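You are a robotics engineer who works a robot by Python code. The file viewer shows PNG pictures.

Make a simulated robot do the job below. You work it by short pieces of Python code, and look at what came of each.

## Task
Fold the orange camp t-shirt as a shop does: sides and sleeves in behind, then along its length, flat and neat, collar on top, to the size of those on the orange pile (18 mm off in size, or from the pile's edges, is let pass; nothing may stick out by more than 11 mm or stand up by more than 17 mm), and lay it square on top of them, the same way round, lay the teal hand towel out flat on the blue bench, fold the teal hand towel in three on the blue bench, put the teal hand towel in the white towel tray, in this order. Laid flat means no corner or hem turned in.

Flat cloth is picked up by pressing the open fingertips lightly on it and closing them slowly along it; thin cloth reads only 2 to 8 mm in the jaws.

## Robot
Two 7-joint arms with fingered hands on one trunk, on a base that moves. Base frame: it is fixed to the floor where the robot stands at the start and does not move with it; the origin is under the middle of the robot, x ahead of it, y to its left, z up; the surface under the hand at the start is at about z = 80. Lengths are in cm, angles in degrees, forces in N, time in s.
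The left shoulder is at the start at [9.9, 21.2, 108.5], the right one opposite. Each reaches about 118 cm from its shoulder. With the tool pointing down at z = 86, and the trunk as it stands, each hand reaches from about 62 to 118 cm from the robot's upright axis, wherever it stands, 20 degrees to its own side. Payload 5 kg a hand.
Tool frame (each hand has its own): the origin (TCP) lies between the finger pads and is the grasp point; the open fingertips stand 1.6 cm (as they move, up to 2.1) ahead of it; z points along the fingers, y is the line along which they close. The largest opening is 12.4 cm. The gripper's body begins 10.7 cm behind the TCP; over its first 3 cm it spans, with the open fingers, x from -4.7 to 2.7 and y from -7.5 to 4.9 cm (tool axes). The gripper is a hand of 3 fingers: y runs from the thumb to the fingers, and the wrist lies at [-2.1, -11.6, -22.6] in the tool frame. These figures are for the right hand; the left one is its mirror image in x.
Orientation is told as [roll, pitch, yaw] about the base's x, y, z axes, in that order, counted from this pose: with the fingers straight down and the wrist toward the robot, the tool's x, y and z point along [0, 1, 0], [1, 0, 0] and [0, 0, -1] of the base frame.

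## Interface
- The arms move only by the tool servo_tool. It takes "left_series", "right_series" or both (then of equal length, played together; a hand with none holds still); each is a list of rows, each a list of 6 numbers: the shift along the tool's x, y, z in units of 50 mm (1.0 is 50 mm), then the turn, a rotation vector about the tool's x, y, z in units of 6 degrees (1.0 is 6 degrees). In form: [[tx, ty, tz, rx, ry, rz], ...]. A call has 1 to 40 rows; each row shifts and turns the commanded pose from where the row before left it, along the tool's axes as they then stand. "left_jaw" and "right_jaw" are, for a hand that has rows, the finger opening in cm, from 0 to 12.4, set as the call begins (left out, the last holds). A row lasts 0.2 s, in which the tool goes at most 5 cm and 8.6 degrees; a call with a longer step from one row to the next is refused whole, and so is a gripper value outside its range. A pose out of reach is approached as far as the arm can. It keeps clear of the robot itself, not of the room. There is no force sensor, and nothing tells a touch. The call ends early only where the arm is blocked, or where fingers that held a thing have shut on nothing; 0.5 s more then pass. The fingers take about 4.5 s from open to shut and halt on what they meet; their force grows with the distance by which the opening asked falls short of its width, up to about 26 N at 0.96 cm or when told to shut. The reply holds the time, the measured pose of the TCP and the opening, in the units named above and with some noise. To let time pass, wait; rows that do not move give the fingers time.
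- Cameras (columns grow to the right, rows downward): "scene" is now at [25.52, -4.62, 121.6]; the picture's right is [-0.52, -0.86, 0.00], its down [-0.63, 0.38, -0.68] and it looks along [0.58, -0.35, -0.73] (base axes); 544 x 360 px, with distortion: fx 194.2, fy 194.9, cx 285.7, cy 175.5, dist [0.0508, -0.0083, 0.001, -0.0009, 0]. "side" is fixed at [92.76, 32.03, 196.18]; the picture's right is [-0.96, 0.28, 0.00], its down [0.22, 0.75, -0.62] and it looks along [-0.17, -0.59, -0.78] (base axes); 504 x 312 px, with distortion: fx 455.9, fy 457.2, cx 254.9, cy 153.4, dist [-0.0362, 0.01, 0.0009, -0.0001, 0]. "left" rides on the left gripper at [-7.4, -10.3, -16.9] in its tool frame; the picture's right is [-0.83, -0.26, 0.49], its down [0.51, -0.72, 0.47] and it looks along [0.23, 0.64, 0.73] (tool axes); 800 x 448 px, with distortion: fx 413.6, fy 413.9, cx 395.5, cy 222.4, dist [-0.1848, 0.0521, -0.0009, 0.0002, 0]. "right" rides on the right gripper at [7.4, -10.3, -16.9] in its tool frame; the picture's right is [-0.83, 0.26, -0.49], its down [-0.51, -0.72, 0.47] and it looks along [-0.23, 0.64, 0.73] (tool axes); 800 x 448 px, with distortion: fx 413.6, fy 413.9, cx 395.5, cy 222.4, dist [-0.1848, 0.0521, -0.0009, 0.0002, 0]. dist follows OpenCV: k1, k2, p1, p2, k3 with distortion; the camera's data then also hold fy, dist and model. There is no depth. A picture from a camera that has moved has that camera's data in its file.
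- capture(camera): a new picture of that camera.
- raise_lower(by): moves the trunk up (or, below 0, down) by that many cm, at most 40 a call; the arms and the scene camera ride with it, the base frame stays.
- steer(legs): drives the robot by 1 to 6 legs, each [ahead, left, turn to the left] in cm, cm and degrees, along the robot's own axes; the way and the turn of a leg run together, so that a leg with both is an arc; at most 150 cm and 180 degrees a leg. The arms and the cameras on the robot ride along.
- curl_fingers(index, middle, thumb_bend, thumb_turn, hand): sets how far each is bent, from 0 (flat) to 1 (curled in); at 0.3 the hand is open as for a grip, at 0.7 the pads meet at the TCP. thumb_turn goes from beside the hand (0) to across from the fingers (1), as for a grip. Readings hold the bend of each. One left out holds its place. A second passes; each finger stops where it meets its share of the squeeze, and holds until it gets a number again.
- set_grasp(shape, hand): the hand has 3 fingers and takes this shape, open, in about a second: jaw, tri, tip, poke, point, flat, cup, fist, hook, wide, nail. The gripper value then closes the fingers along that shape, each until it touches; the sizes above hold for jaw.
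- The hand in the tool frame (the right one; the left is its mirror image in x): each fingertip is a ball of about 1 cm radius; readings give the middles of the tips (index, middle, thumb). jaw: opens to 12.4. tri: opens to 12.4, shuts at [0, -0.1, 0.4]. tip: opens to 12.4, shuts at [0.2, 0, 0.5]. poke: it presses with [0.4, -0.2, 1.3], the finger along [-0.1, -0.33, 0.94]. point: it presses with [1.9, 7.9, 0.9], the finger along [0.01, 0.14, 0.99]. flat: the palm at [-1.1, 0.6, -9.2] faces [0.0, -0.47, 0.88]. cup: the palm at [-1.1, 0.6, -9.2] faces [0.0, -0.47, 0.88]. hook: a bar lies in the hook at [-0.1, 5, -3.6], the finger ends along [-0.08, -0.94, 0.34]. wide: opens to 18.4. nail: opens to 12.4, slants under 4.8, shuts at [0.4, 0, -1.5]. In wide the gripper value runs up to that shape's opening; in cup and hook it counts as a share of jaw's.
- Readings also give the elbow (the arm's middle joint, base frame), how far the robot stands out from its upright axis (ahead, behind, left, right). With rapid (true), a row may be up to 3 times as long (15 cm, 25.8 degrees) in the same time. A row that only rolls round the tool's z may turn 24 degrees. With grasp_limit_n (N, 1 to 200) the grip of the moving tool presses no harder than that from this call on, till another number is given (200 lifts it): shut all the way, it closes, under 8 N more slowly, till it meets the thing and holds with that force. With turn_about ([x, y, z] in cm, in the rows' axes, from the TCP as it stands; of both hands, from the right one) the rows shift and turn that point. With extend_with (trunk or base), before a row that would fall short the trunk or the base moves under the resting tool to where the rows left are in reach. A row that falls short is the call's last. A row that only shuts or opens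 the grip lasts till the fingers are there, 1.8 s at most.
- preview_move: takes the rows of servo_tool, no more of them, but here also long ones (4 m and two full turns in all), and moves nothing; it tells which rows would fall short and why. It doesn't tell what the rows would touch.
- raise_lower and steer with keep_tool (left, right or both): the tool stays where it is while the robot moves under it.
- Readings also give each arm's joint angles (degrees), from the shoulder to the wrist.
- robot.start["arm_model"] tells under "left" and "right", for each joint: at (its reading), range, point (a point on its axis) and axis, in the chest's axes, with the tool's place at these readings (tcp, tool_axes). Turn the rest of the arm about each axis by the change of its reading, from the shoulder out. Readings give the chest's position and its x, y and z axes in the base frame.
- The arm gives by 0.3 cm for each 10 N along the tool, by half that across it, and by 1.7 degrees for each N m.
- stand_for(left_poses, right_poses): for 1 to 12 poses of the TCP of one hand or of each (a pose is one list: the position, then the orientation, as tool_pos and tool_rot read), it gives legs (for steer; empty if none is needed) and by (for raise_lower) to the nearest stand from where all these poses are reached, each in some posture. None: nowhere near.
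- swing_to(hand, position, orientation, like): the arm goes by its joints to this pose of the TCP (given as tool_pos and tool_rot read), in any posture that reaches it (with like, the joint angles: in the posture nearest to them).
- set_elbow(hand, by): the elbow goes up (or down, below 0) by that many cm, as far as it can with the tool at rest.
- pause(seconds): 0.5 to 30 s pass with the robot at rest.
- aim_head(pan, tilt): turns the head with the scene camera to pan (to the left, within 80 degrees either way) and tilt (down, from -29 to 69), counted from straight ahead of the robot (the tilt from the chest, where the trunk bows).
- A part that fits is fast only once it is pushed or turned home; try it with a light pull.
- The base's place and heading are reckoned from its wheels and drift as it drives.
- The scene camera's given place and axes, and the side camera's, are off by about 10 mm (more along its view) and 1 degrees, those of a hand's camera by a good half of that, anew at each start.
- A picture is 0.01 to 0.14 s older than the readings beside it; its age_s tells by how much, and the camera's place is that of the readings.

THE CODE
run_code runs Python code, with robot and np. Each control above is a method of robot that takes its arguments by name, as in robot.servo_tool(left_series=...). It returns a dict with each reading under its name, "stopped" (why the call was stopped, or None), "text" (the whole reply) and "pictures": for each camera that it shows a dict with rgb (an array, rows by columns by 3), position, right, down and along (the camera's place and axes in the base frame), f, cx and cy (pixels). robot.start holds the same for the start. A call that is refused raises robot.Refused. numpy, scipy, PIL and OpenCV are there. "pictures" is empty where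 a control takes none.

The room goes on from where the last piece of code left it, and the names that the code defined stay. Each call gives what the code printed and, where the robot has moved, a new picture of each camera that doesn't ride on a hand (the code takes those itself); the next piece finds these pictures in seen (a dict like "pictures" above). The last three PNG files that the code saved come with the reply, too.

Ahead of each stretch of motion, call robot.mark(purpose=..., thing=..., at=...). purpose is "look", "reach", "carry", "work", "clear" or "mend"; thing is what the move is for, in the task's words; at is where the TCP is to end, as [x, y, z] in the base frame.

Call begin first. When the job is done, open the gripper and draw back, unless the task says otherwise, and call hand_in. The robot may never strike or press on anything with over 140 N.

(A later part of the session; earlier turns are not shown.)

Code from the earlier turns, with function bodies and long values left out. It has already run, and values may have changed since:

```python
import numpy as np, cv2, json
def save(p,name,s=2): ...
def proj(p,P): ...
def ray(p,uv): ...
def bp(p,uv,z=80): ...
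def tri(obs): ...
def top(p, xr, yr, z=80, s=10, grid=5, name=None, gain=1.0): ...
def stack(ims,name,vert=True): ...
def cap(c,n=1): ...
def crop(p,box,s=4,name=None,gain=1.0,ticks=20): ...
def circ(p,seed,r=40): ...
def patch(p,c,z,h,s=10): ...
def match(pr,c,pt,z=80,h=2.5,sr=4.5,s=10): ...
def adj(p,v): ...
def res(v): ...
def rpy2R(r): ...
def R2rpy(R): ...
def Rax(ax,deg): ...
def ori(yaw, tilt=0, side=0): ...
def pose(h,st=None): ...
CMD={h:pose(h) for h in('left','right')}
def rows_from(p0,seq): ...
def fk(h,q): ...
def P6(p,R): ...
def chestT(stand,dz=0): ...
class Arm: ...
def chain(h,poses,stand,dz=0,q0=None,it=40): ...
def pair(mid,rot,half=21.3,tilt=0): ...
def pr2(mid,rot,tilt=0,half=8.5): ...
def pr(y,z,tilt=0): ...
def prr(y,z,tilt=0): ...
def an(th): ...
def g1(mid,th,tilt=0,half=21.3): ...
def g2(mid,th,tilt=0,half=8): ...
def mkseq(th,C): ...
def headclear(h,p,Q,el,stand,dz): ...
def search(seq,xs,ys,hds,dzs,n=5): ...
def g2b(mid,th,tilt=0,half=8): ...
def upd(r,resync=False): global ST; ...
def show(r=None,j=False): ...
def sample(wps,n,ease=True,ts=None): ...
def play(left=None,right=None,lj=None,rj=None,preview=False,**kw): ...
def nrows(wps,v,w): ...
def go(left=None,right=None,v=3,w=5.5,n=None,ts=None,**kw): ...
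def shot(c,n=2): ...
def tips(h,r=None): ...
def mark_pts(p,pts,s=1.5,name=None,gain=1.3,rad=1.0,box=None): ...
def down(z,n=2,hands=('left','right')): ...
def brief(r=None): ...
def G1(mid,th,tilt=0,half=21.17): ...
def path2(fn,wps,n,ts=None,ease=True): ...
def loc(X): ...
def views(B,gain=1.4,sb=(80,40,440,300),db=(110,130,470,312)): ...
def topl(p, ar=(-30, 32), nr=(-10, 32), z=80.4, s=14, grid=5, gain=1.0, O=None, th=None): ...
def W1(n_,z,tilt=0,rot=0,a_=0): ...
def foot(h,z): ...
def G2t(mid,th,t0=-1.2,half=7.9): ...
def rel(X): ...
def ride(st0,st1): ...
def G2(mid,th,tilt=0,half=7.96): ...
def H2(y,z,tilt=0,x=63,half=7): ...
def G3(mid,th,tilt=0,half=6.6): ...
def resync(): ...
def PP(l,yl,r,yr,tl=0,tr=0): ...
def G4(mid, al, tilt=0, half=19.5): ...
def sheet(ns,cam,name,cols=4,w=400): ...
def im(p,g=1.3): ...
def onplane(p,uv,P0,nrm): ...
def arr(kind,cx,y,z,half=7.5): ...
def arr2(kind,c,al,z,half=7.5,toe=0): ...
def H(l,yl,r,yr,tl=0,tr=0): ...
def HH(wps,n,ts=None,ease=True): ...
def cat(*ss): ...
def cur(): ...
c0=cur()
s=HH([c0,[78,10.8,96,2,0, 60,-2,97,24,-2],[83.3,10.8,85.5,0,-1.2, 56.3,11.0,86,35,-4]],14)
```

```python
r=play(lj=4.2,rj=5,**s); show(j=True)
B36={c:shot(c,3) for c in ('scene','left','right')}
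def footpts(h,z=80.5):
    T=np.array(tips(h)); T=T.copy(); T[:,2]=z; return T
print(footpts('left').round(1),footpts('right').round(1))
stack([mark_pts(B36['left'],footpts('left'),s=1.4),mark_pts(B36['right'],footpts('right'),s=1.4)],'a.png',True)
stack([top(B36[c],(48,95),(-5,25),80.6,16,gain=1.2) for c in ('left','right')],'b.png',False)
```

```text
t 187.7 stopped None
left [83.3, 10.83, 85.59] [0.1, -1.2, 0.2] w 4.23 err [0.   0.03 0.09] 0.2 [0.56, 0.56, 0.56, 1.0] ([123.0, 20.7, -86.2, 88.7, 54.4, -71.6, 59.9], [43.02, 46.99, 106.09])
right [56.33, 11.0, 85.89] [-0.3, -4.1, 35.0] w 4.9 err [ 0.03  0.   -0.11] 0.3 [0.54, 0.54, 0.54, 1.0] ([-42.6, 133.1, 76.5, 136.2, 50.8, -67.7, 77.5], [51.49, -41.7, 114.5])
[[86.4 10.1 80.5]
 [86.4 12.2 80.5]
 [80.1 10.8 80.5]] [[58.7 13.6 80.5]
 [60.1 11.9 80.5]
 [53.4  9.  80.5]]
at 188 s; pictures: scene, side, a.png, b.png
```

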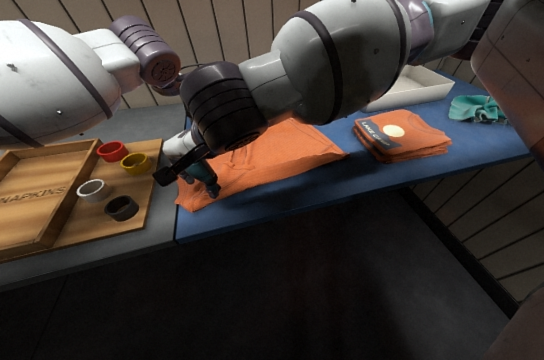

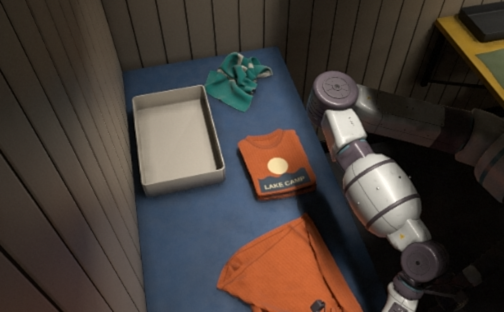

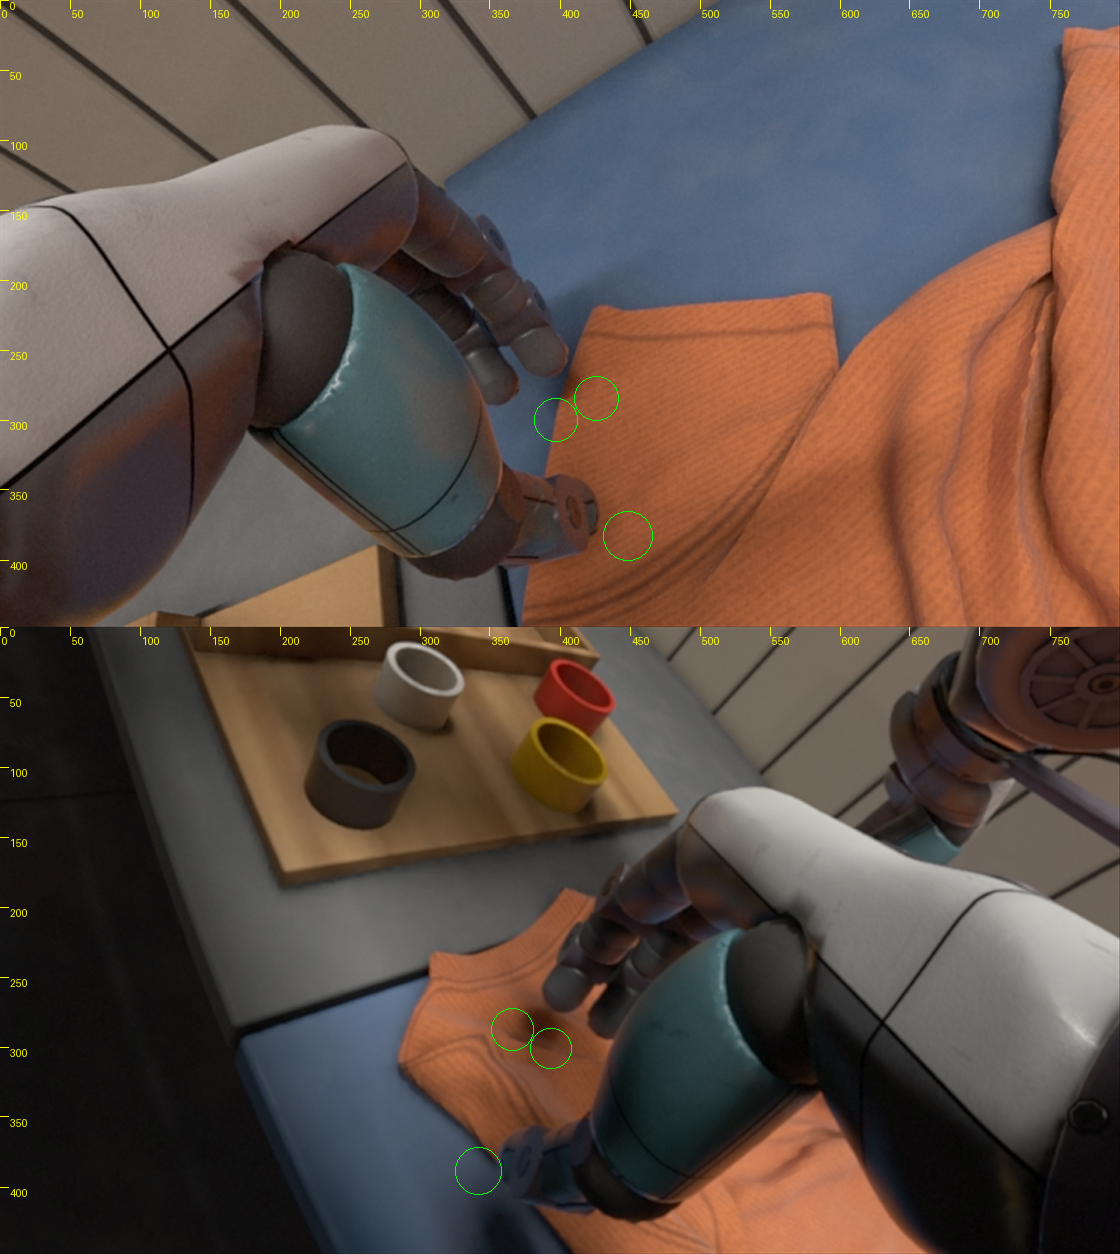

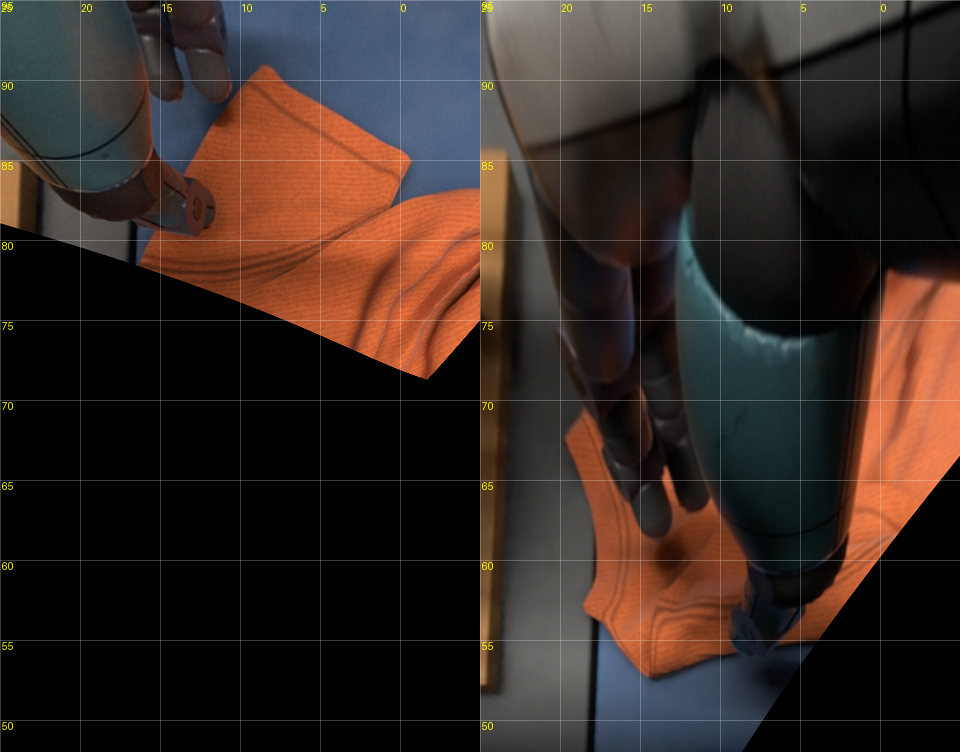

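```python
c0=cur()
s=HH([c0,[83.3,10.5,81.7,0,-1.2, 55.7,11.2,81.75,35,-4]],4)
r=play(**s); show()
```

```text
t 188.8 stopped None
left [83.17, 10.44, 81.98] [0.1, -1.3, 0.2] w 4.23 err [-0.13 -0.06  0.28] 0.2 [0.56, 0.56, 0.56, 1.0] 
right [55.72, 11.13, 82.02] [-0.2, -3.9, 35.0] w 4.93 err [ 0.02 -0.07  0.27] 0.2 [0.54, 0.54, 0.54, 1.0]
at 189 s; pictures: scene, side
```

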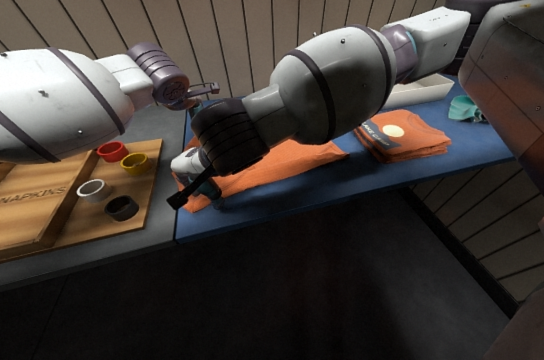

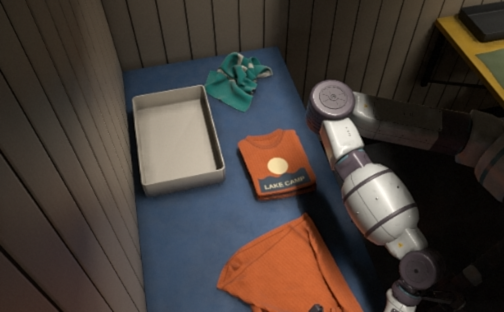

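```python
c0=cur(); c1=list(c0); c1[0]-=1.5; c1[5]+=1.4; c1[6]+=1.0; c1[9]=-2.5
s=cat(HH([c0,c1],8,ease=False),HH([c1,c1],2))
r=play(lj=0,rj=0,**s); show()
c2=list(c1); c2[2]+=6; c2[7]+=7; c2[1]-=2; c2[6]-=2.5
r=play(**HH([c1,c2],4)); show()
B37={c:shot(c,2) for c in ('scene','left','right')}
stack([im(B37['left'],1.2),im(B37['right'],1.2)],'a.png',True)
```

```text
t 191.3 stopped None
left [81.69, 10.48, 81.97] [0.1, -1.2, 0.2] w 0.0 err [-0.11 -0.02  0.27] 0.2 [0.7, 0.71, 0.7, 1.0] 
right [57.19, 12.2, 81.96] [-0.3, -2.9, 35.1] w 0.0 err [0.09 0.   0.21] 0.5 [0.7, 0.71, 0.69, 1.0] 
t 193.1 stopped None
left [81.7, 8.56, 87.76] [0.1, -1.2, 0.2] w 0.0 err [-0.1   0.06  0.06] 0.2 [0.69, 0.72, 0.7, 1.0] 
right [57.16, 9.63, 88.65] [0.0, -2.6, 35.0] w 0.0 err [ 0.06 -0.07 -0.1 ] 0.1 [0.7, 0.71, 0.69, 1.0]
at 194 s; pictures: scene, side, a.png
```

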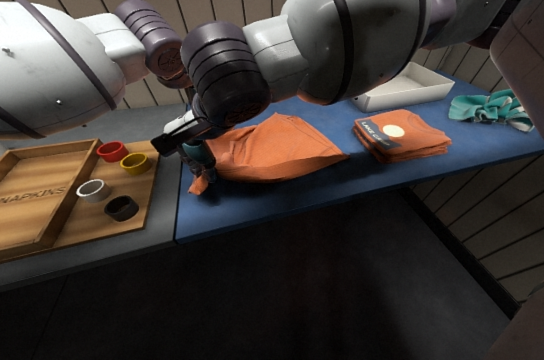

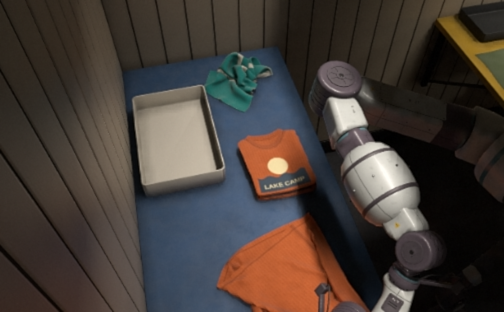

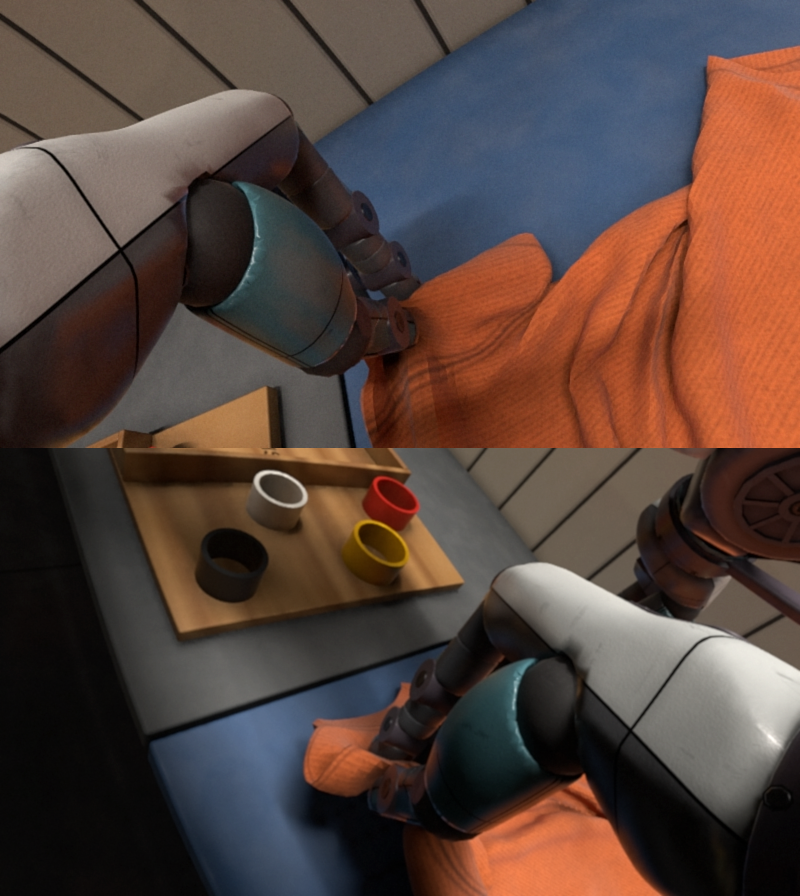

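```python
c0=cur()
top_=[85,-23.5,126.5,-15,-20, 61,-26.3,130.3,30,-5]
s=HH([c0,[83.3,-7.5,106.5,-7,-10, 59,-8.5,109.5,33,-3],top_],18)
pv=play(preview=True,**s)['text']; print(pv[:300])
if pv.startswith('every row'):
    r=play(**s); show(j=True)
    B38={c:shot(c,3) for c in ('scene','side','left','right')}
    stack([crop(B38['scene'],(220,0,440,190),4,gain=1.5),crop(B38['side'],(160,80,400,280),4,gain=1.3)],'a.png',False)
    stack([im(B38['left'],1.2),im(B38['right'],1.2)],'b.png',True)
```

```text
every row is in reach
left fingertips at the last pose, as now bent (base frame): [[85.4, -24.6, 126.1], [85.7, -22.0, 126.2], [83.9, -23.2, 125.7]]
right fingertips at the last pose, as now bent (base frame): [[60.8, -25.3, 129.7], [62.3, -27.5, 129.8], [59.5, -27.2, 129.6]]
every row is in reach
left fingertips at the last pose, as now bent (base frame): [[85.4, -24.6, 126.1], [85.7, -22.0, 126.2], [83.9, -23.2, 125.7]]
right fingertips at the last pose, as now bent (base frame): [[60.8, -25.3, 129.7], [62.3, -27.5, 129.8], [59.5, -27.2, 129.6]]
t 198.5 stopped None
left [84.81, -23.55, 126.55] [-0.2, -18.8, -14.2] w 0.0 err [-0.19 -0.05  0.05] 1.4 [0.69, 0.72, 0.7, 1.0] ([153.8, -14.4, -81.0, 52.5, 71.2, -66.8, 47.7], [43.6, 17.5, 130.02])
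right [60.89, -26.45, 130.2] [-0.2, -5.1, 30.2] w 0.0 err [-0.11 -0.15 -0.1 ] 0.3 [0.7, 0.71, 0.69, 1.0] ([-7.7, 105.0, 95.7, 106.0, 104.1, -93.9, 19.4], [30.89, -59.5, 120.2])
at 201 s; pictures: scene, side, a.png, b.png
```

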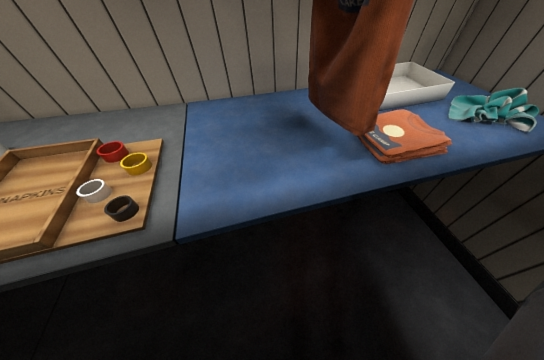

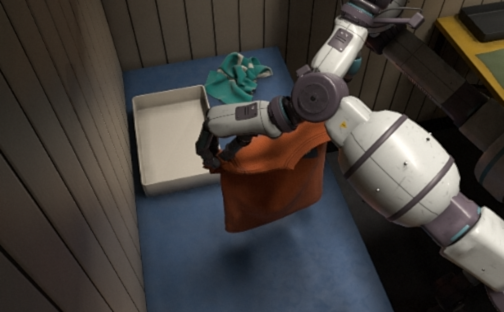

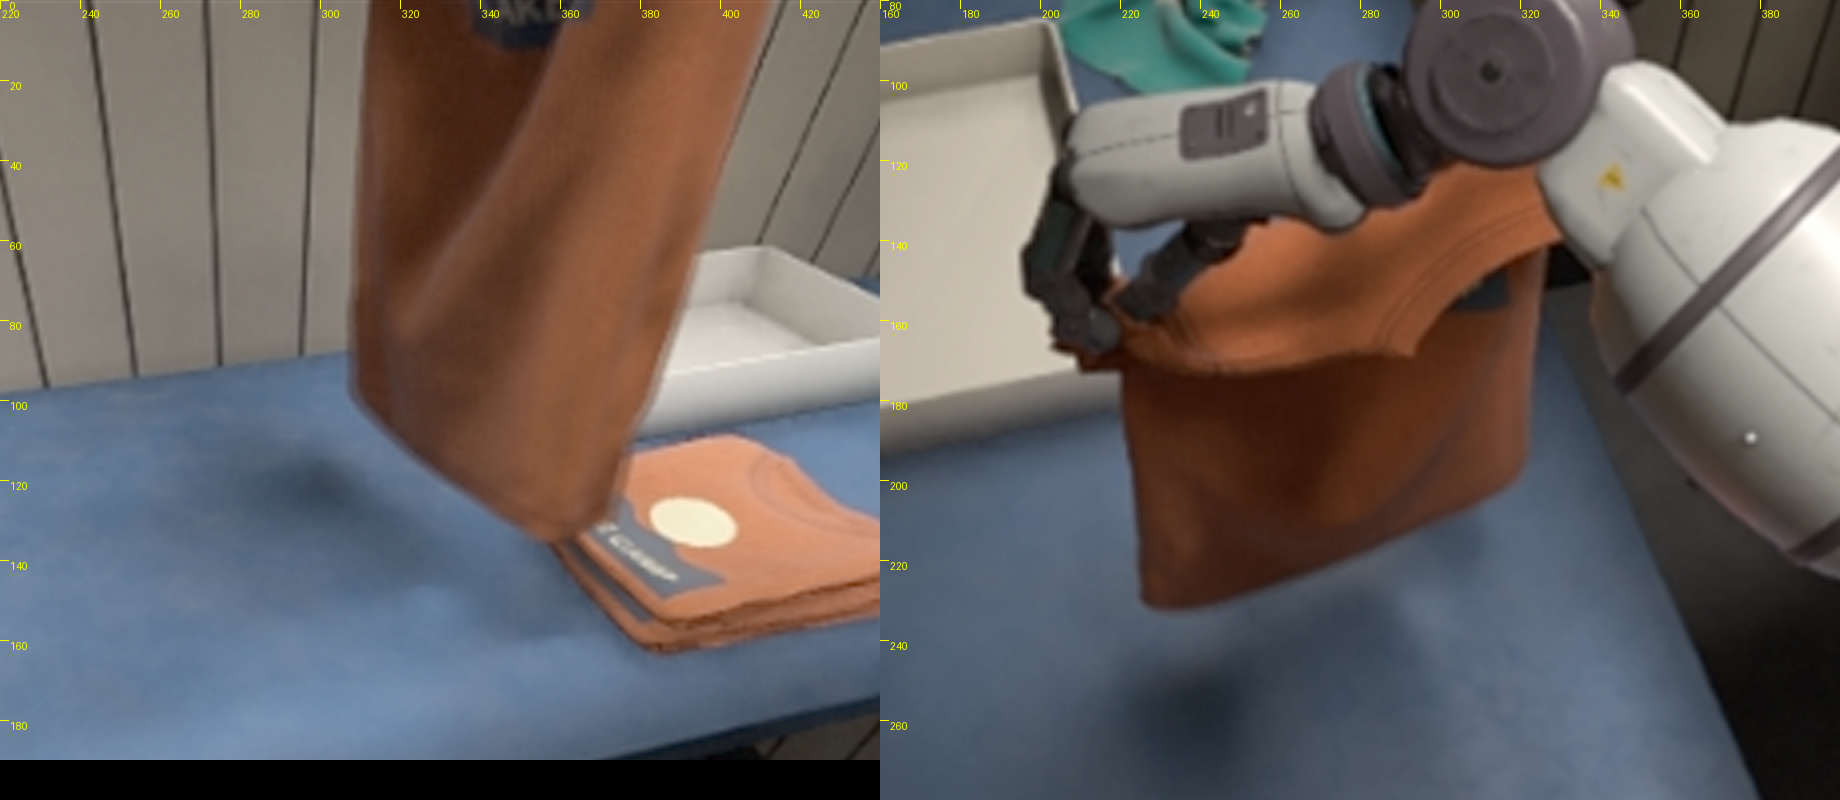

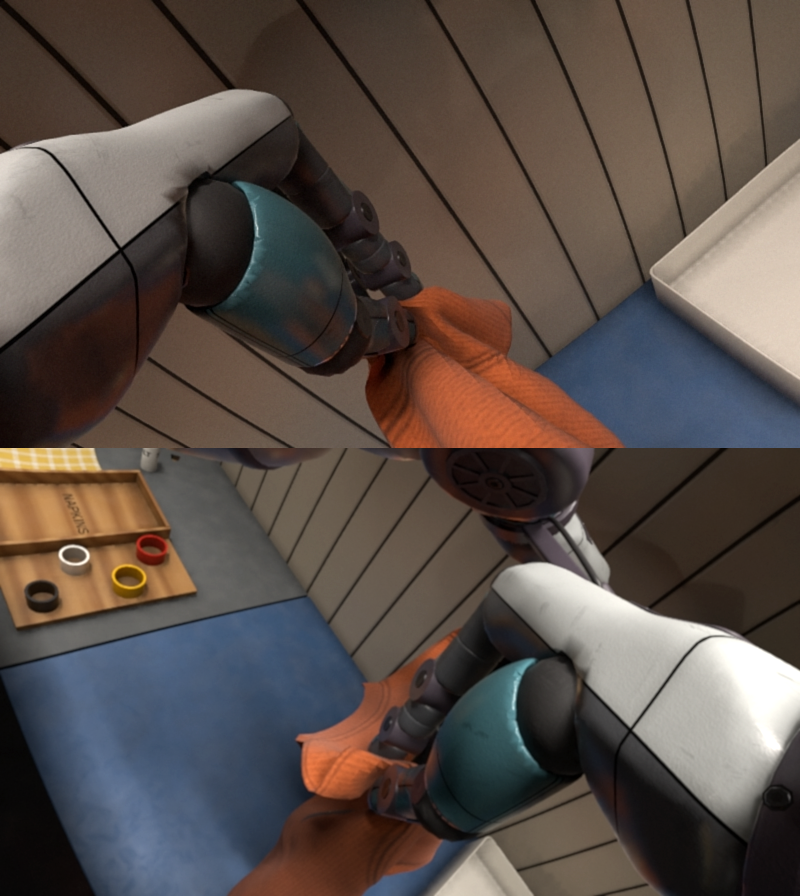

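```python
B39={c:shot(c,3) for c in ('scene','side','left','right')}
stack([crop(B39['scene'],(260,0,440,170),5,gain=1.7),crop(B39['side'],(190,110,350,270),5.3,gain=1.7)],'a.png',False)
stack([im(B39['left'],1.3),im(B39['right'],1.3)],'b.png',True)
```

```text
at 201 s; pictures: a.png, b.png
```

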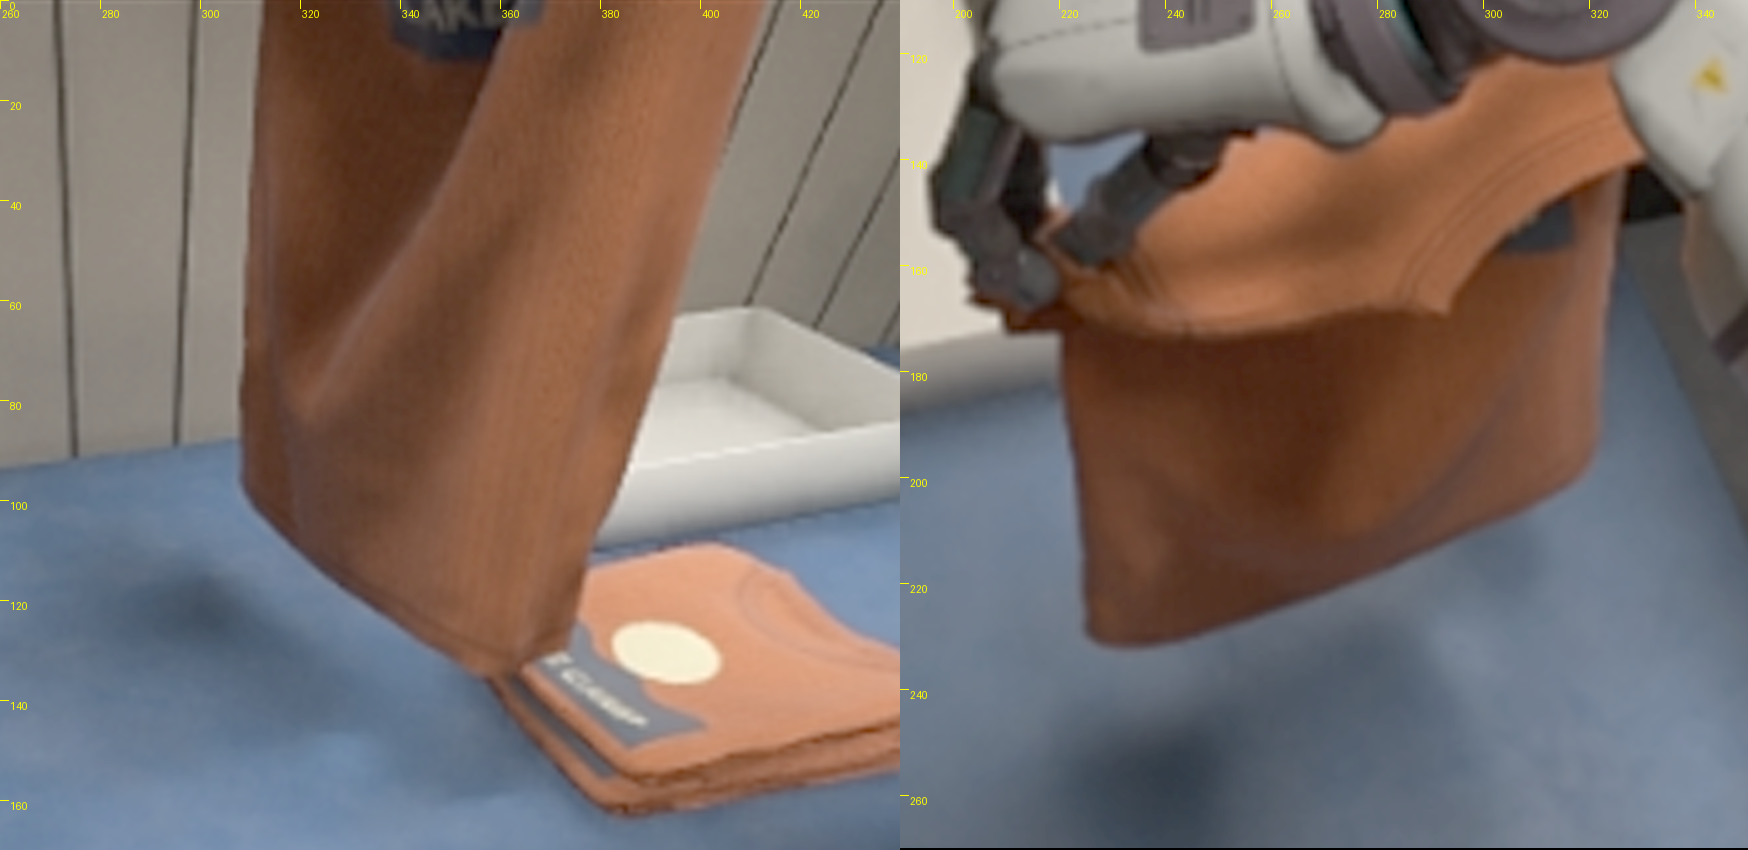

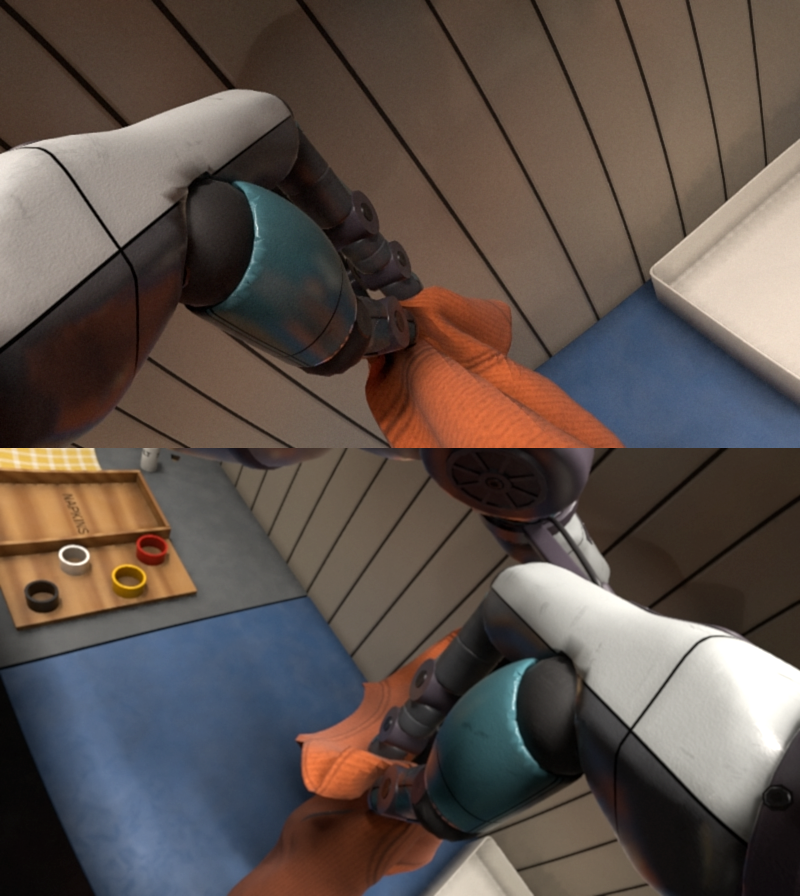

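```python
for nm,obs in dict(far=[('scene',(310,99)),('side',(228,231))],near=[('scene',(358,135)),('side',(317,200))]).items():
    print(nm,tri([(B39[c],uv) for c,uv in obs]))
c0=cur(); c1=list(c0); c1[0]+=0.8; c1[1]+=0.1; c1[5]-=1.7; c1[6]-=0.2
r=play(**HH([c0,c1],3)); show()
r=robot.pause(seconds=0.8); upd(r)
B40={c:shot(c,3) for c in ('scene','side','left','right')}
stack([crop(B40['scene'],(260,0,440,170),5,gain=1.7),crop(B40['side'],(190,110,350,270),5.3,gain=1.7)],'a.png',False)
stack([im(B40['left'],1.3),im(B40['right'],1.3)],'b.png',True)
```

```text
far (array([ 83.61611434, -27.8176327 ,  87.19127318]), [0.04, 0.04])
near (array([ 57.50137883, -29.55889124,  89.20756166]), [0.44, 0.44])
t 201.7 stopped None
left [85.66, -23.47, 126.56] [-0.1, -20.4, -15.0] w 0.0 err [-0.14 -0.07  0.06] 0.4 [0.69, 0.72, 0.7, 1.0] 
right [59.37, -26.55, 130.18] [0.0, -5.0, 30.1] w 0.0 err [ 0.07 -0.05 -0.12] 0.1 [0.7, 0.7, 0.7, 1.0]
at 203 s; pictures: scene, side, a.png, b.png
```

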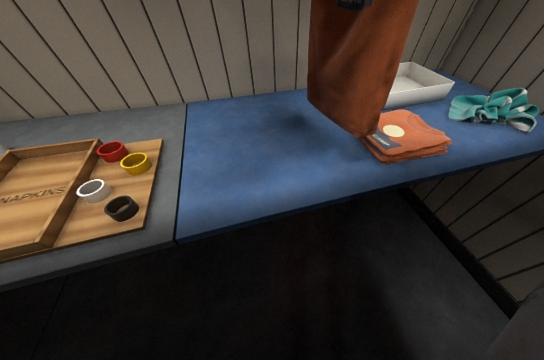

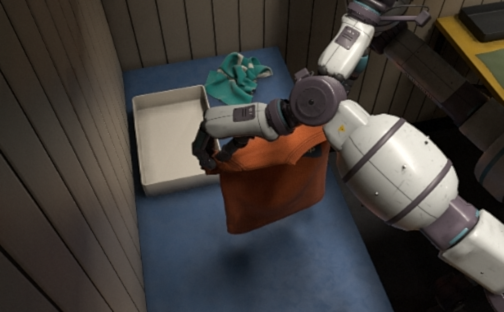

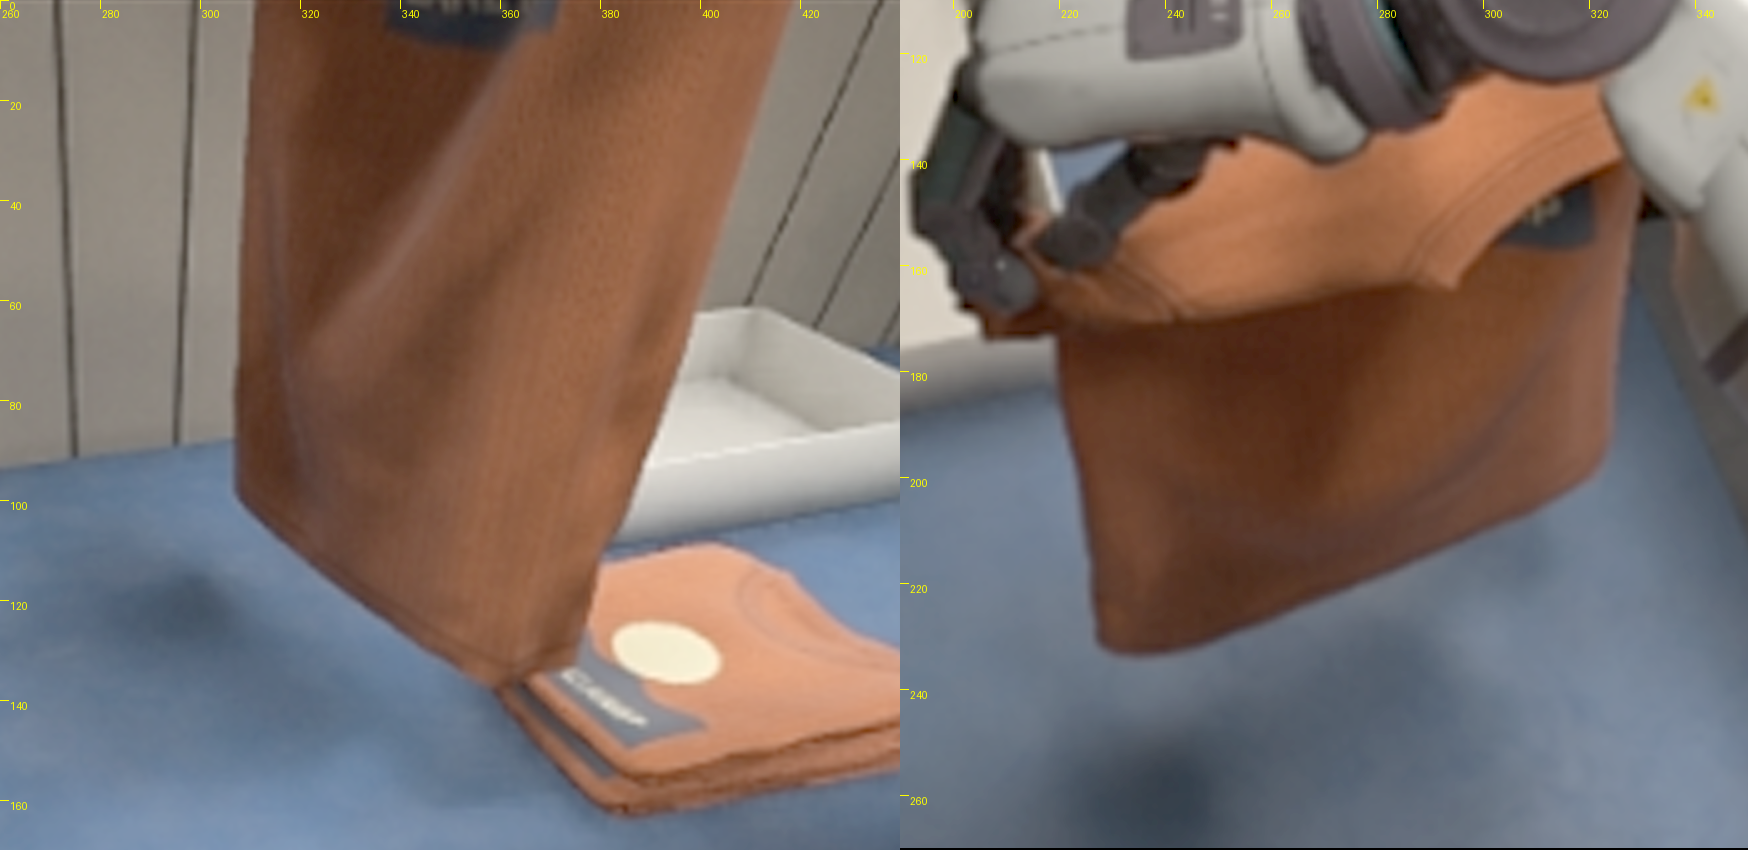

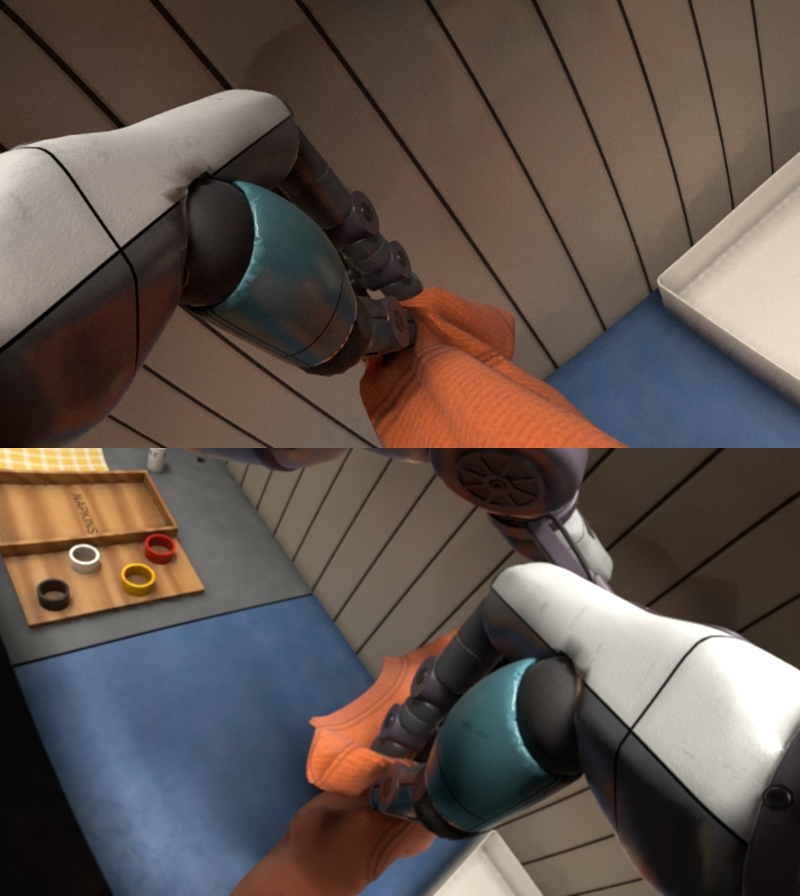

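```python
c0=cur()
w1=[86,-23.5,121.5,-14,-18, 59.5,-26.0,124,30,-5]
w2=[85.5,-6.5,102,-7,-10, 59,-7,104.5,32,-3]
s=HH([c0,w1,w2],13)
print(np.array([np.r_[l[0],r_[0]] for l,r_ in zip(s['left'],s['right'])]).round(1))
r=play(**s); show()
B41={c:shot(c,3) for c in ('scene','side','left','right')}
stack([crop(B41['scene'],(220,20,420,200),4.5,gain=1.5),crop(B41['side'],(170,130,370,312),4.5,gain=1.4)],'a.png',False)
stack([im(B41['left'],1.2),im(B41['right'],1.2)],'b.png',True)
```

```text
[[ 85.9 -23.5 125.4  59.4 -26.5 128.9]
 [ 85.9 -23.5 123.8  59.4 -26.3 126.8]
 [ 86.  -23.5 121.9  59.5 -26.1 124.5]
 [ 86.  -23.4 119.7  59.5 -25.6 122. ]
 [ 86.  -22.7 117.4  59.5 -24.6 119.4]
 [ 86.  -21.5 114.9  59.5 -23.2 116.7]
 [ 86.  -19.8 112.5  59.5 -21.2 114.1]
 [ 85.9 -17.7 110.1  59.4 -18.8 111.7]
 [ 85.8 -15.2 107.9  59.3 -16.2 109.5]
 [ 85.8 -12.6 105.9  59.3 -13.4 107.7]
 [ 85.7 -10.2 104.2  59.2 -10.8 106.3]
 [ 85.6  -8.  102.9  59.1  -8.6 105.2]
 [ 85.5  -6.5 102.   59.   -7.  104.5]]
t 206.2 stopped None
left [85.5, -6.44, 101.99] [0.2, -10.4, -7.2] w 0.0 err [ 0.    0.06 -0.01] 0.5 [0.69, 0.72, 0.7, 1.0] 
right [59.06, -6.94, 104.42] [0.0, -2.9, 32.2] w 0.0 err [ 0.06  0.06 -0.08] 0.2 [0.7, 0.71, 0.69, 1.0]
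at 207 s; pictures: scene, side, a.png, b.png
```

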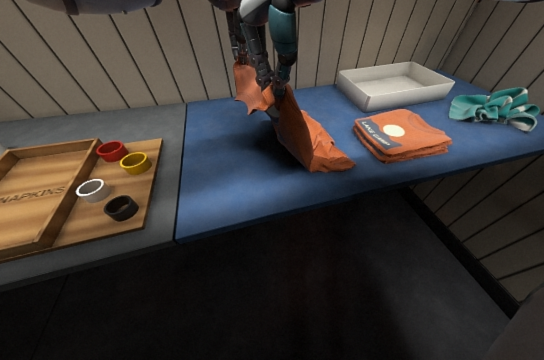

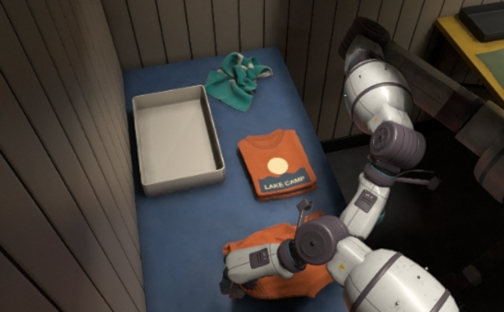

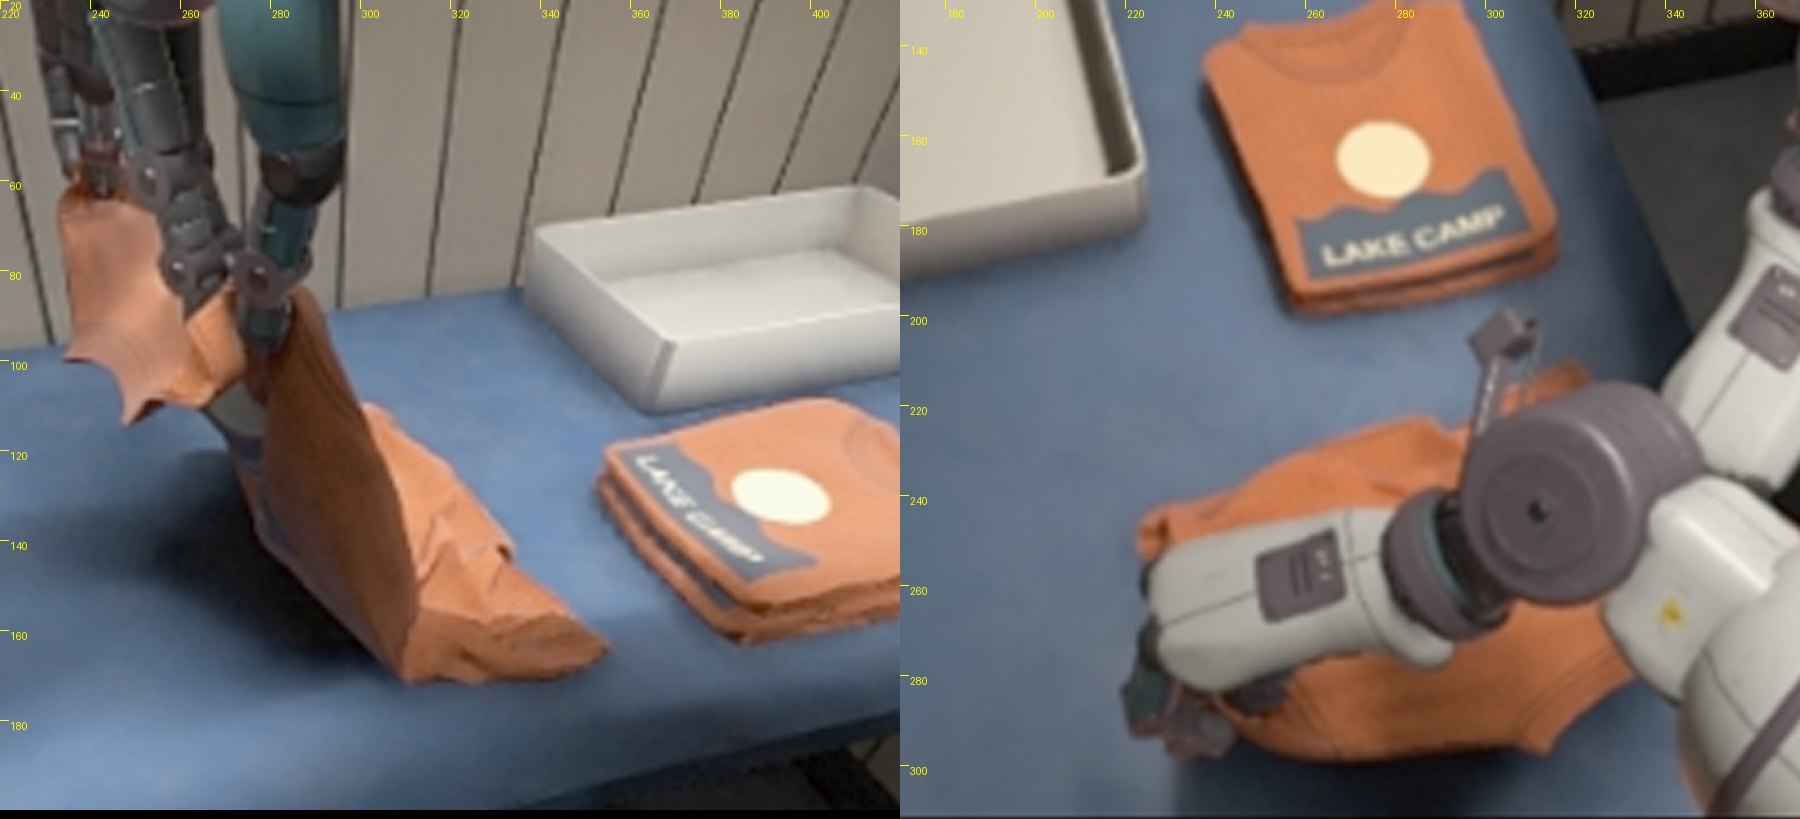

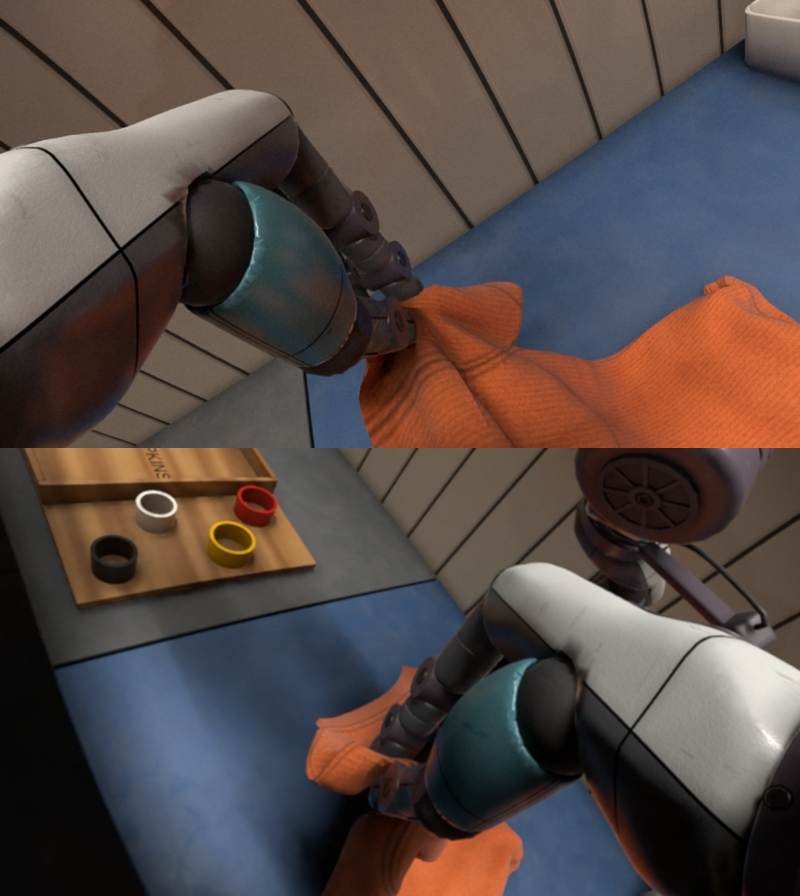

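```python
stack([crop(B41['scene'],(285,100,365,180),11,gain=1.5),crop(B41['left'],(640,240,800,400),5.5,gain=1.3)],'a.png',False)
stack([top(B41[c],(48,95),(-40,0),80.8,14,gain=1.3) for c in ('scene','side','left')],'b.png',False)
```

```text
at 207 s; pictures: a.png, b.png
```

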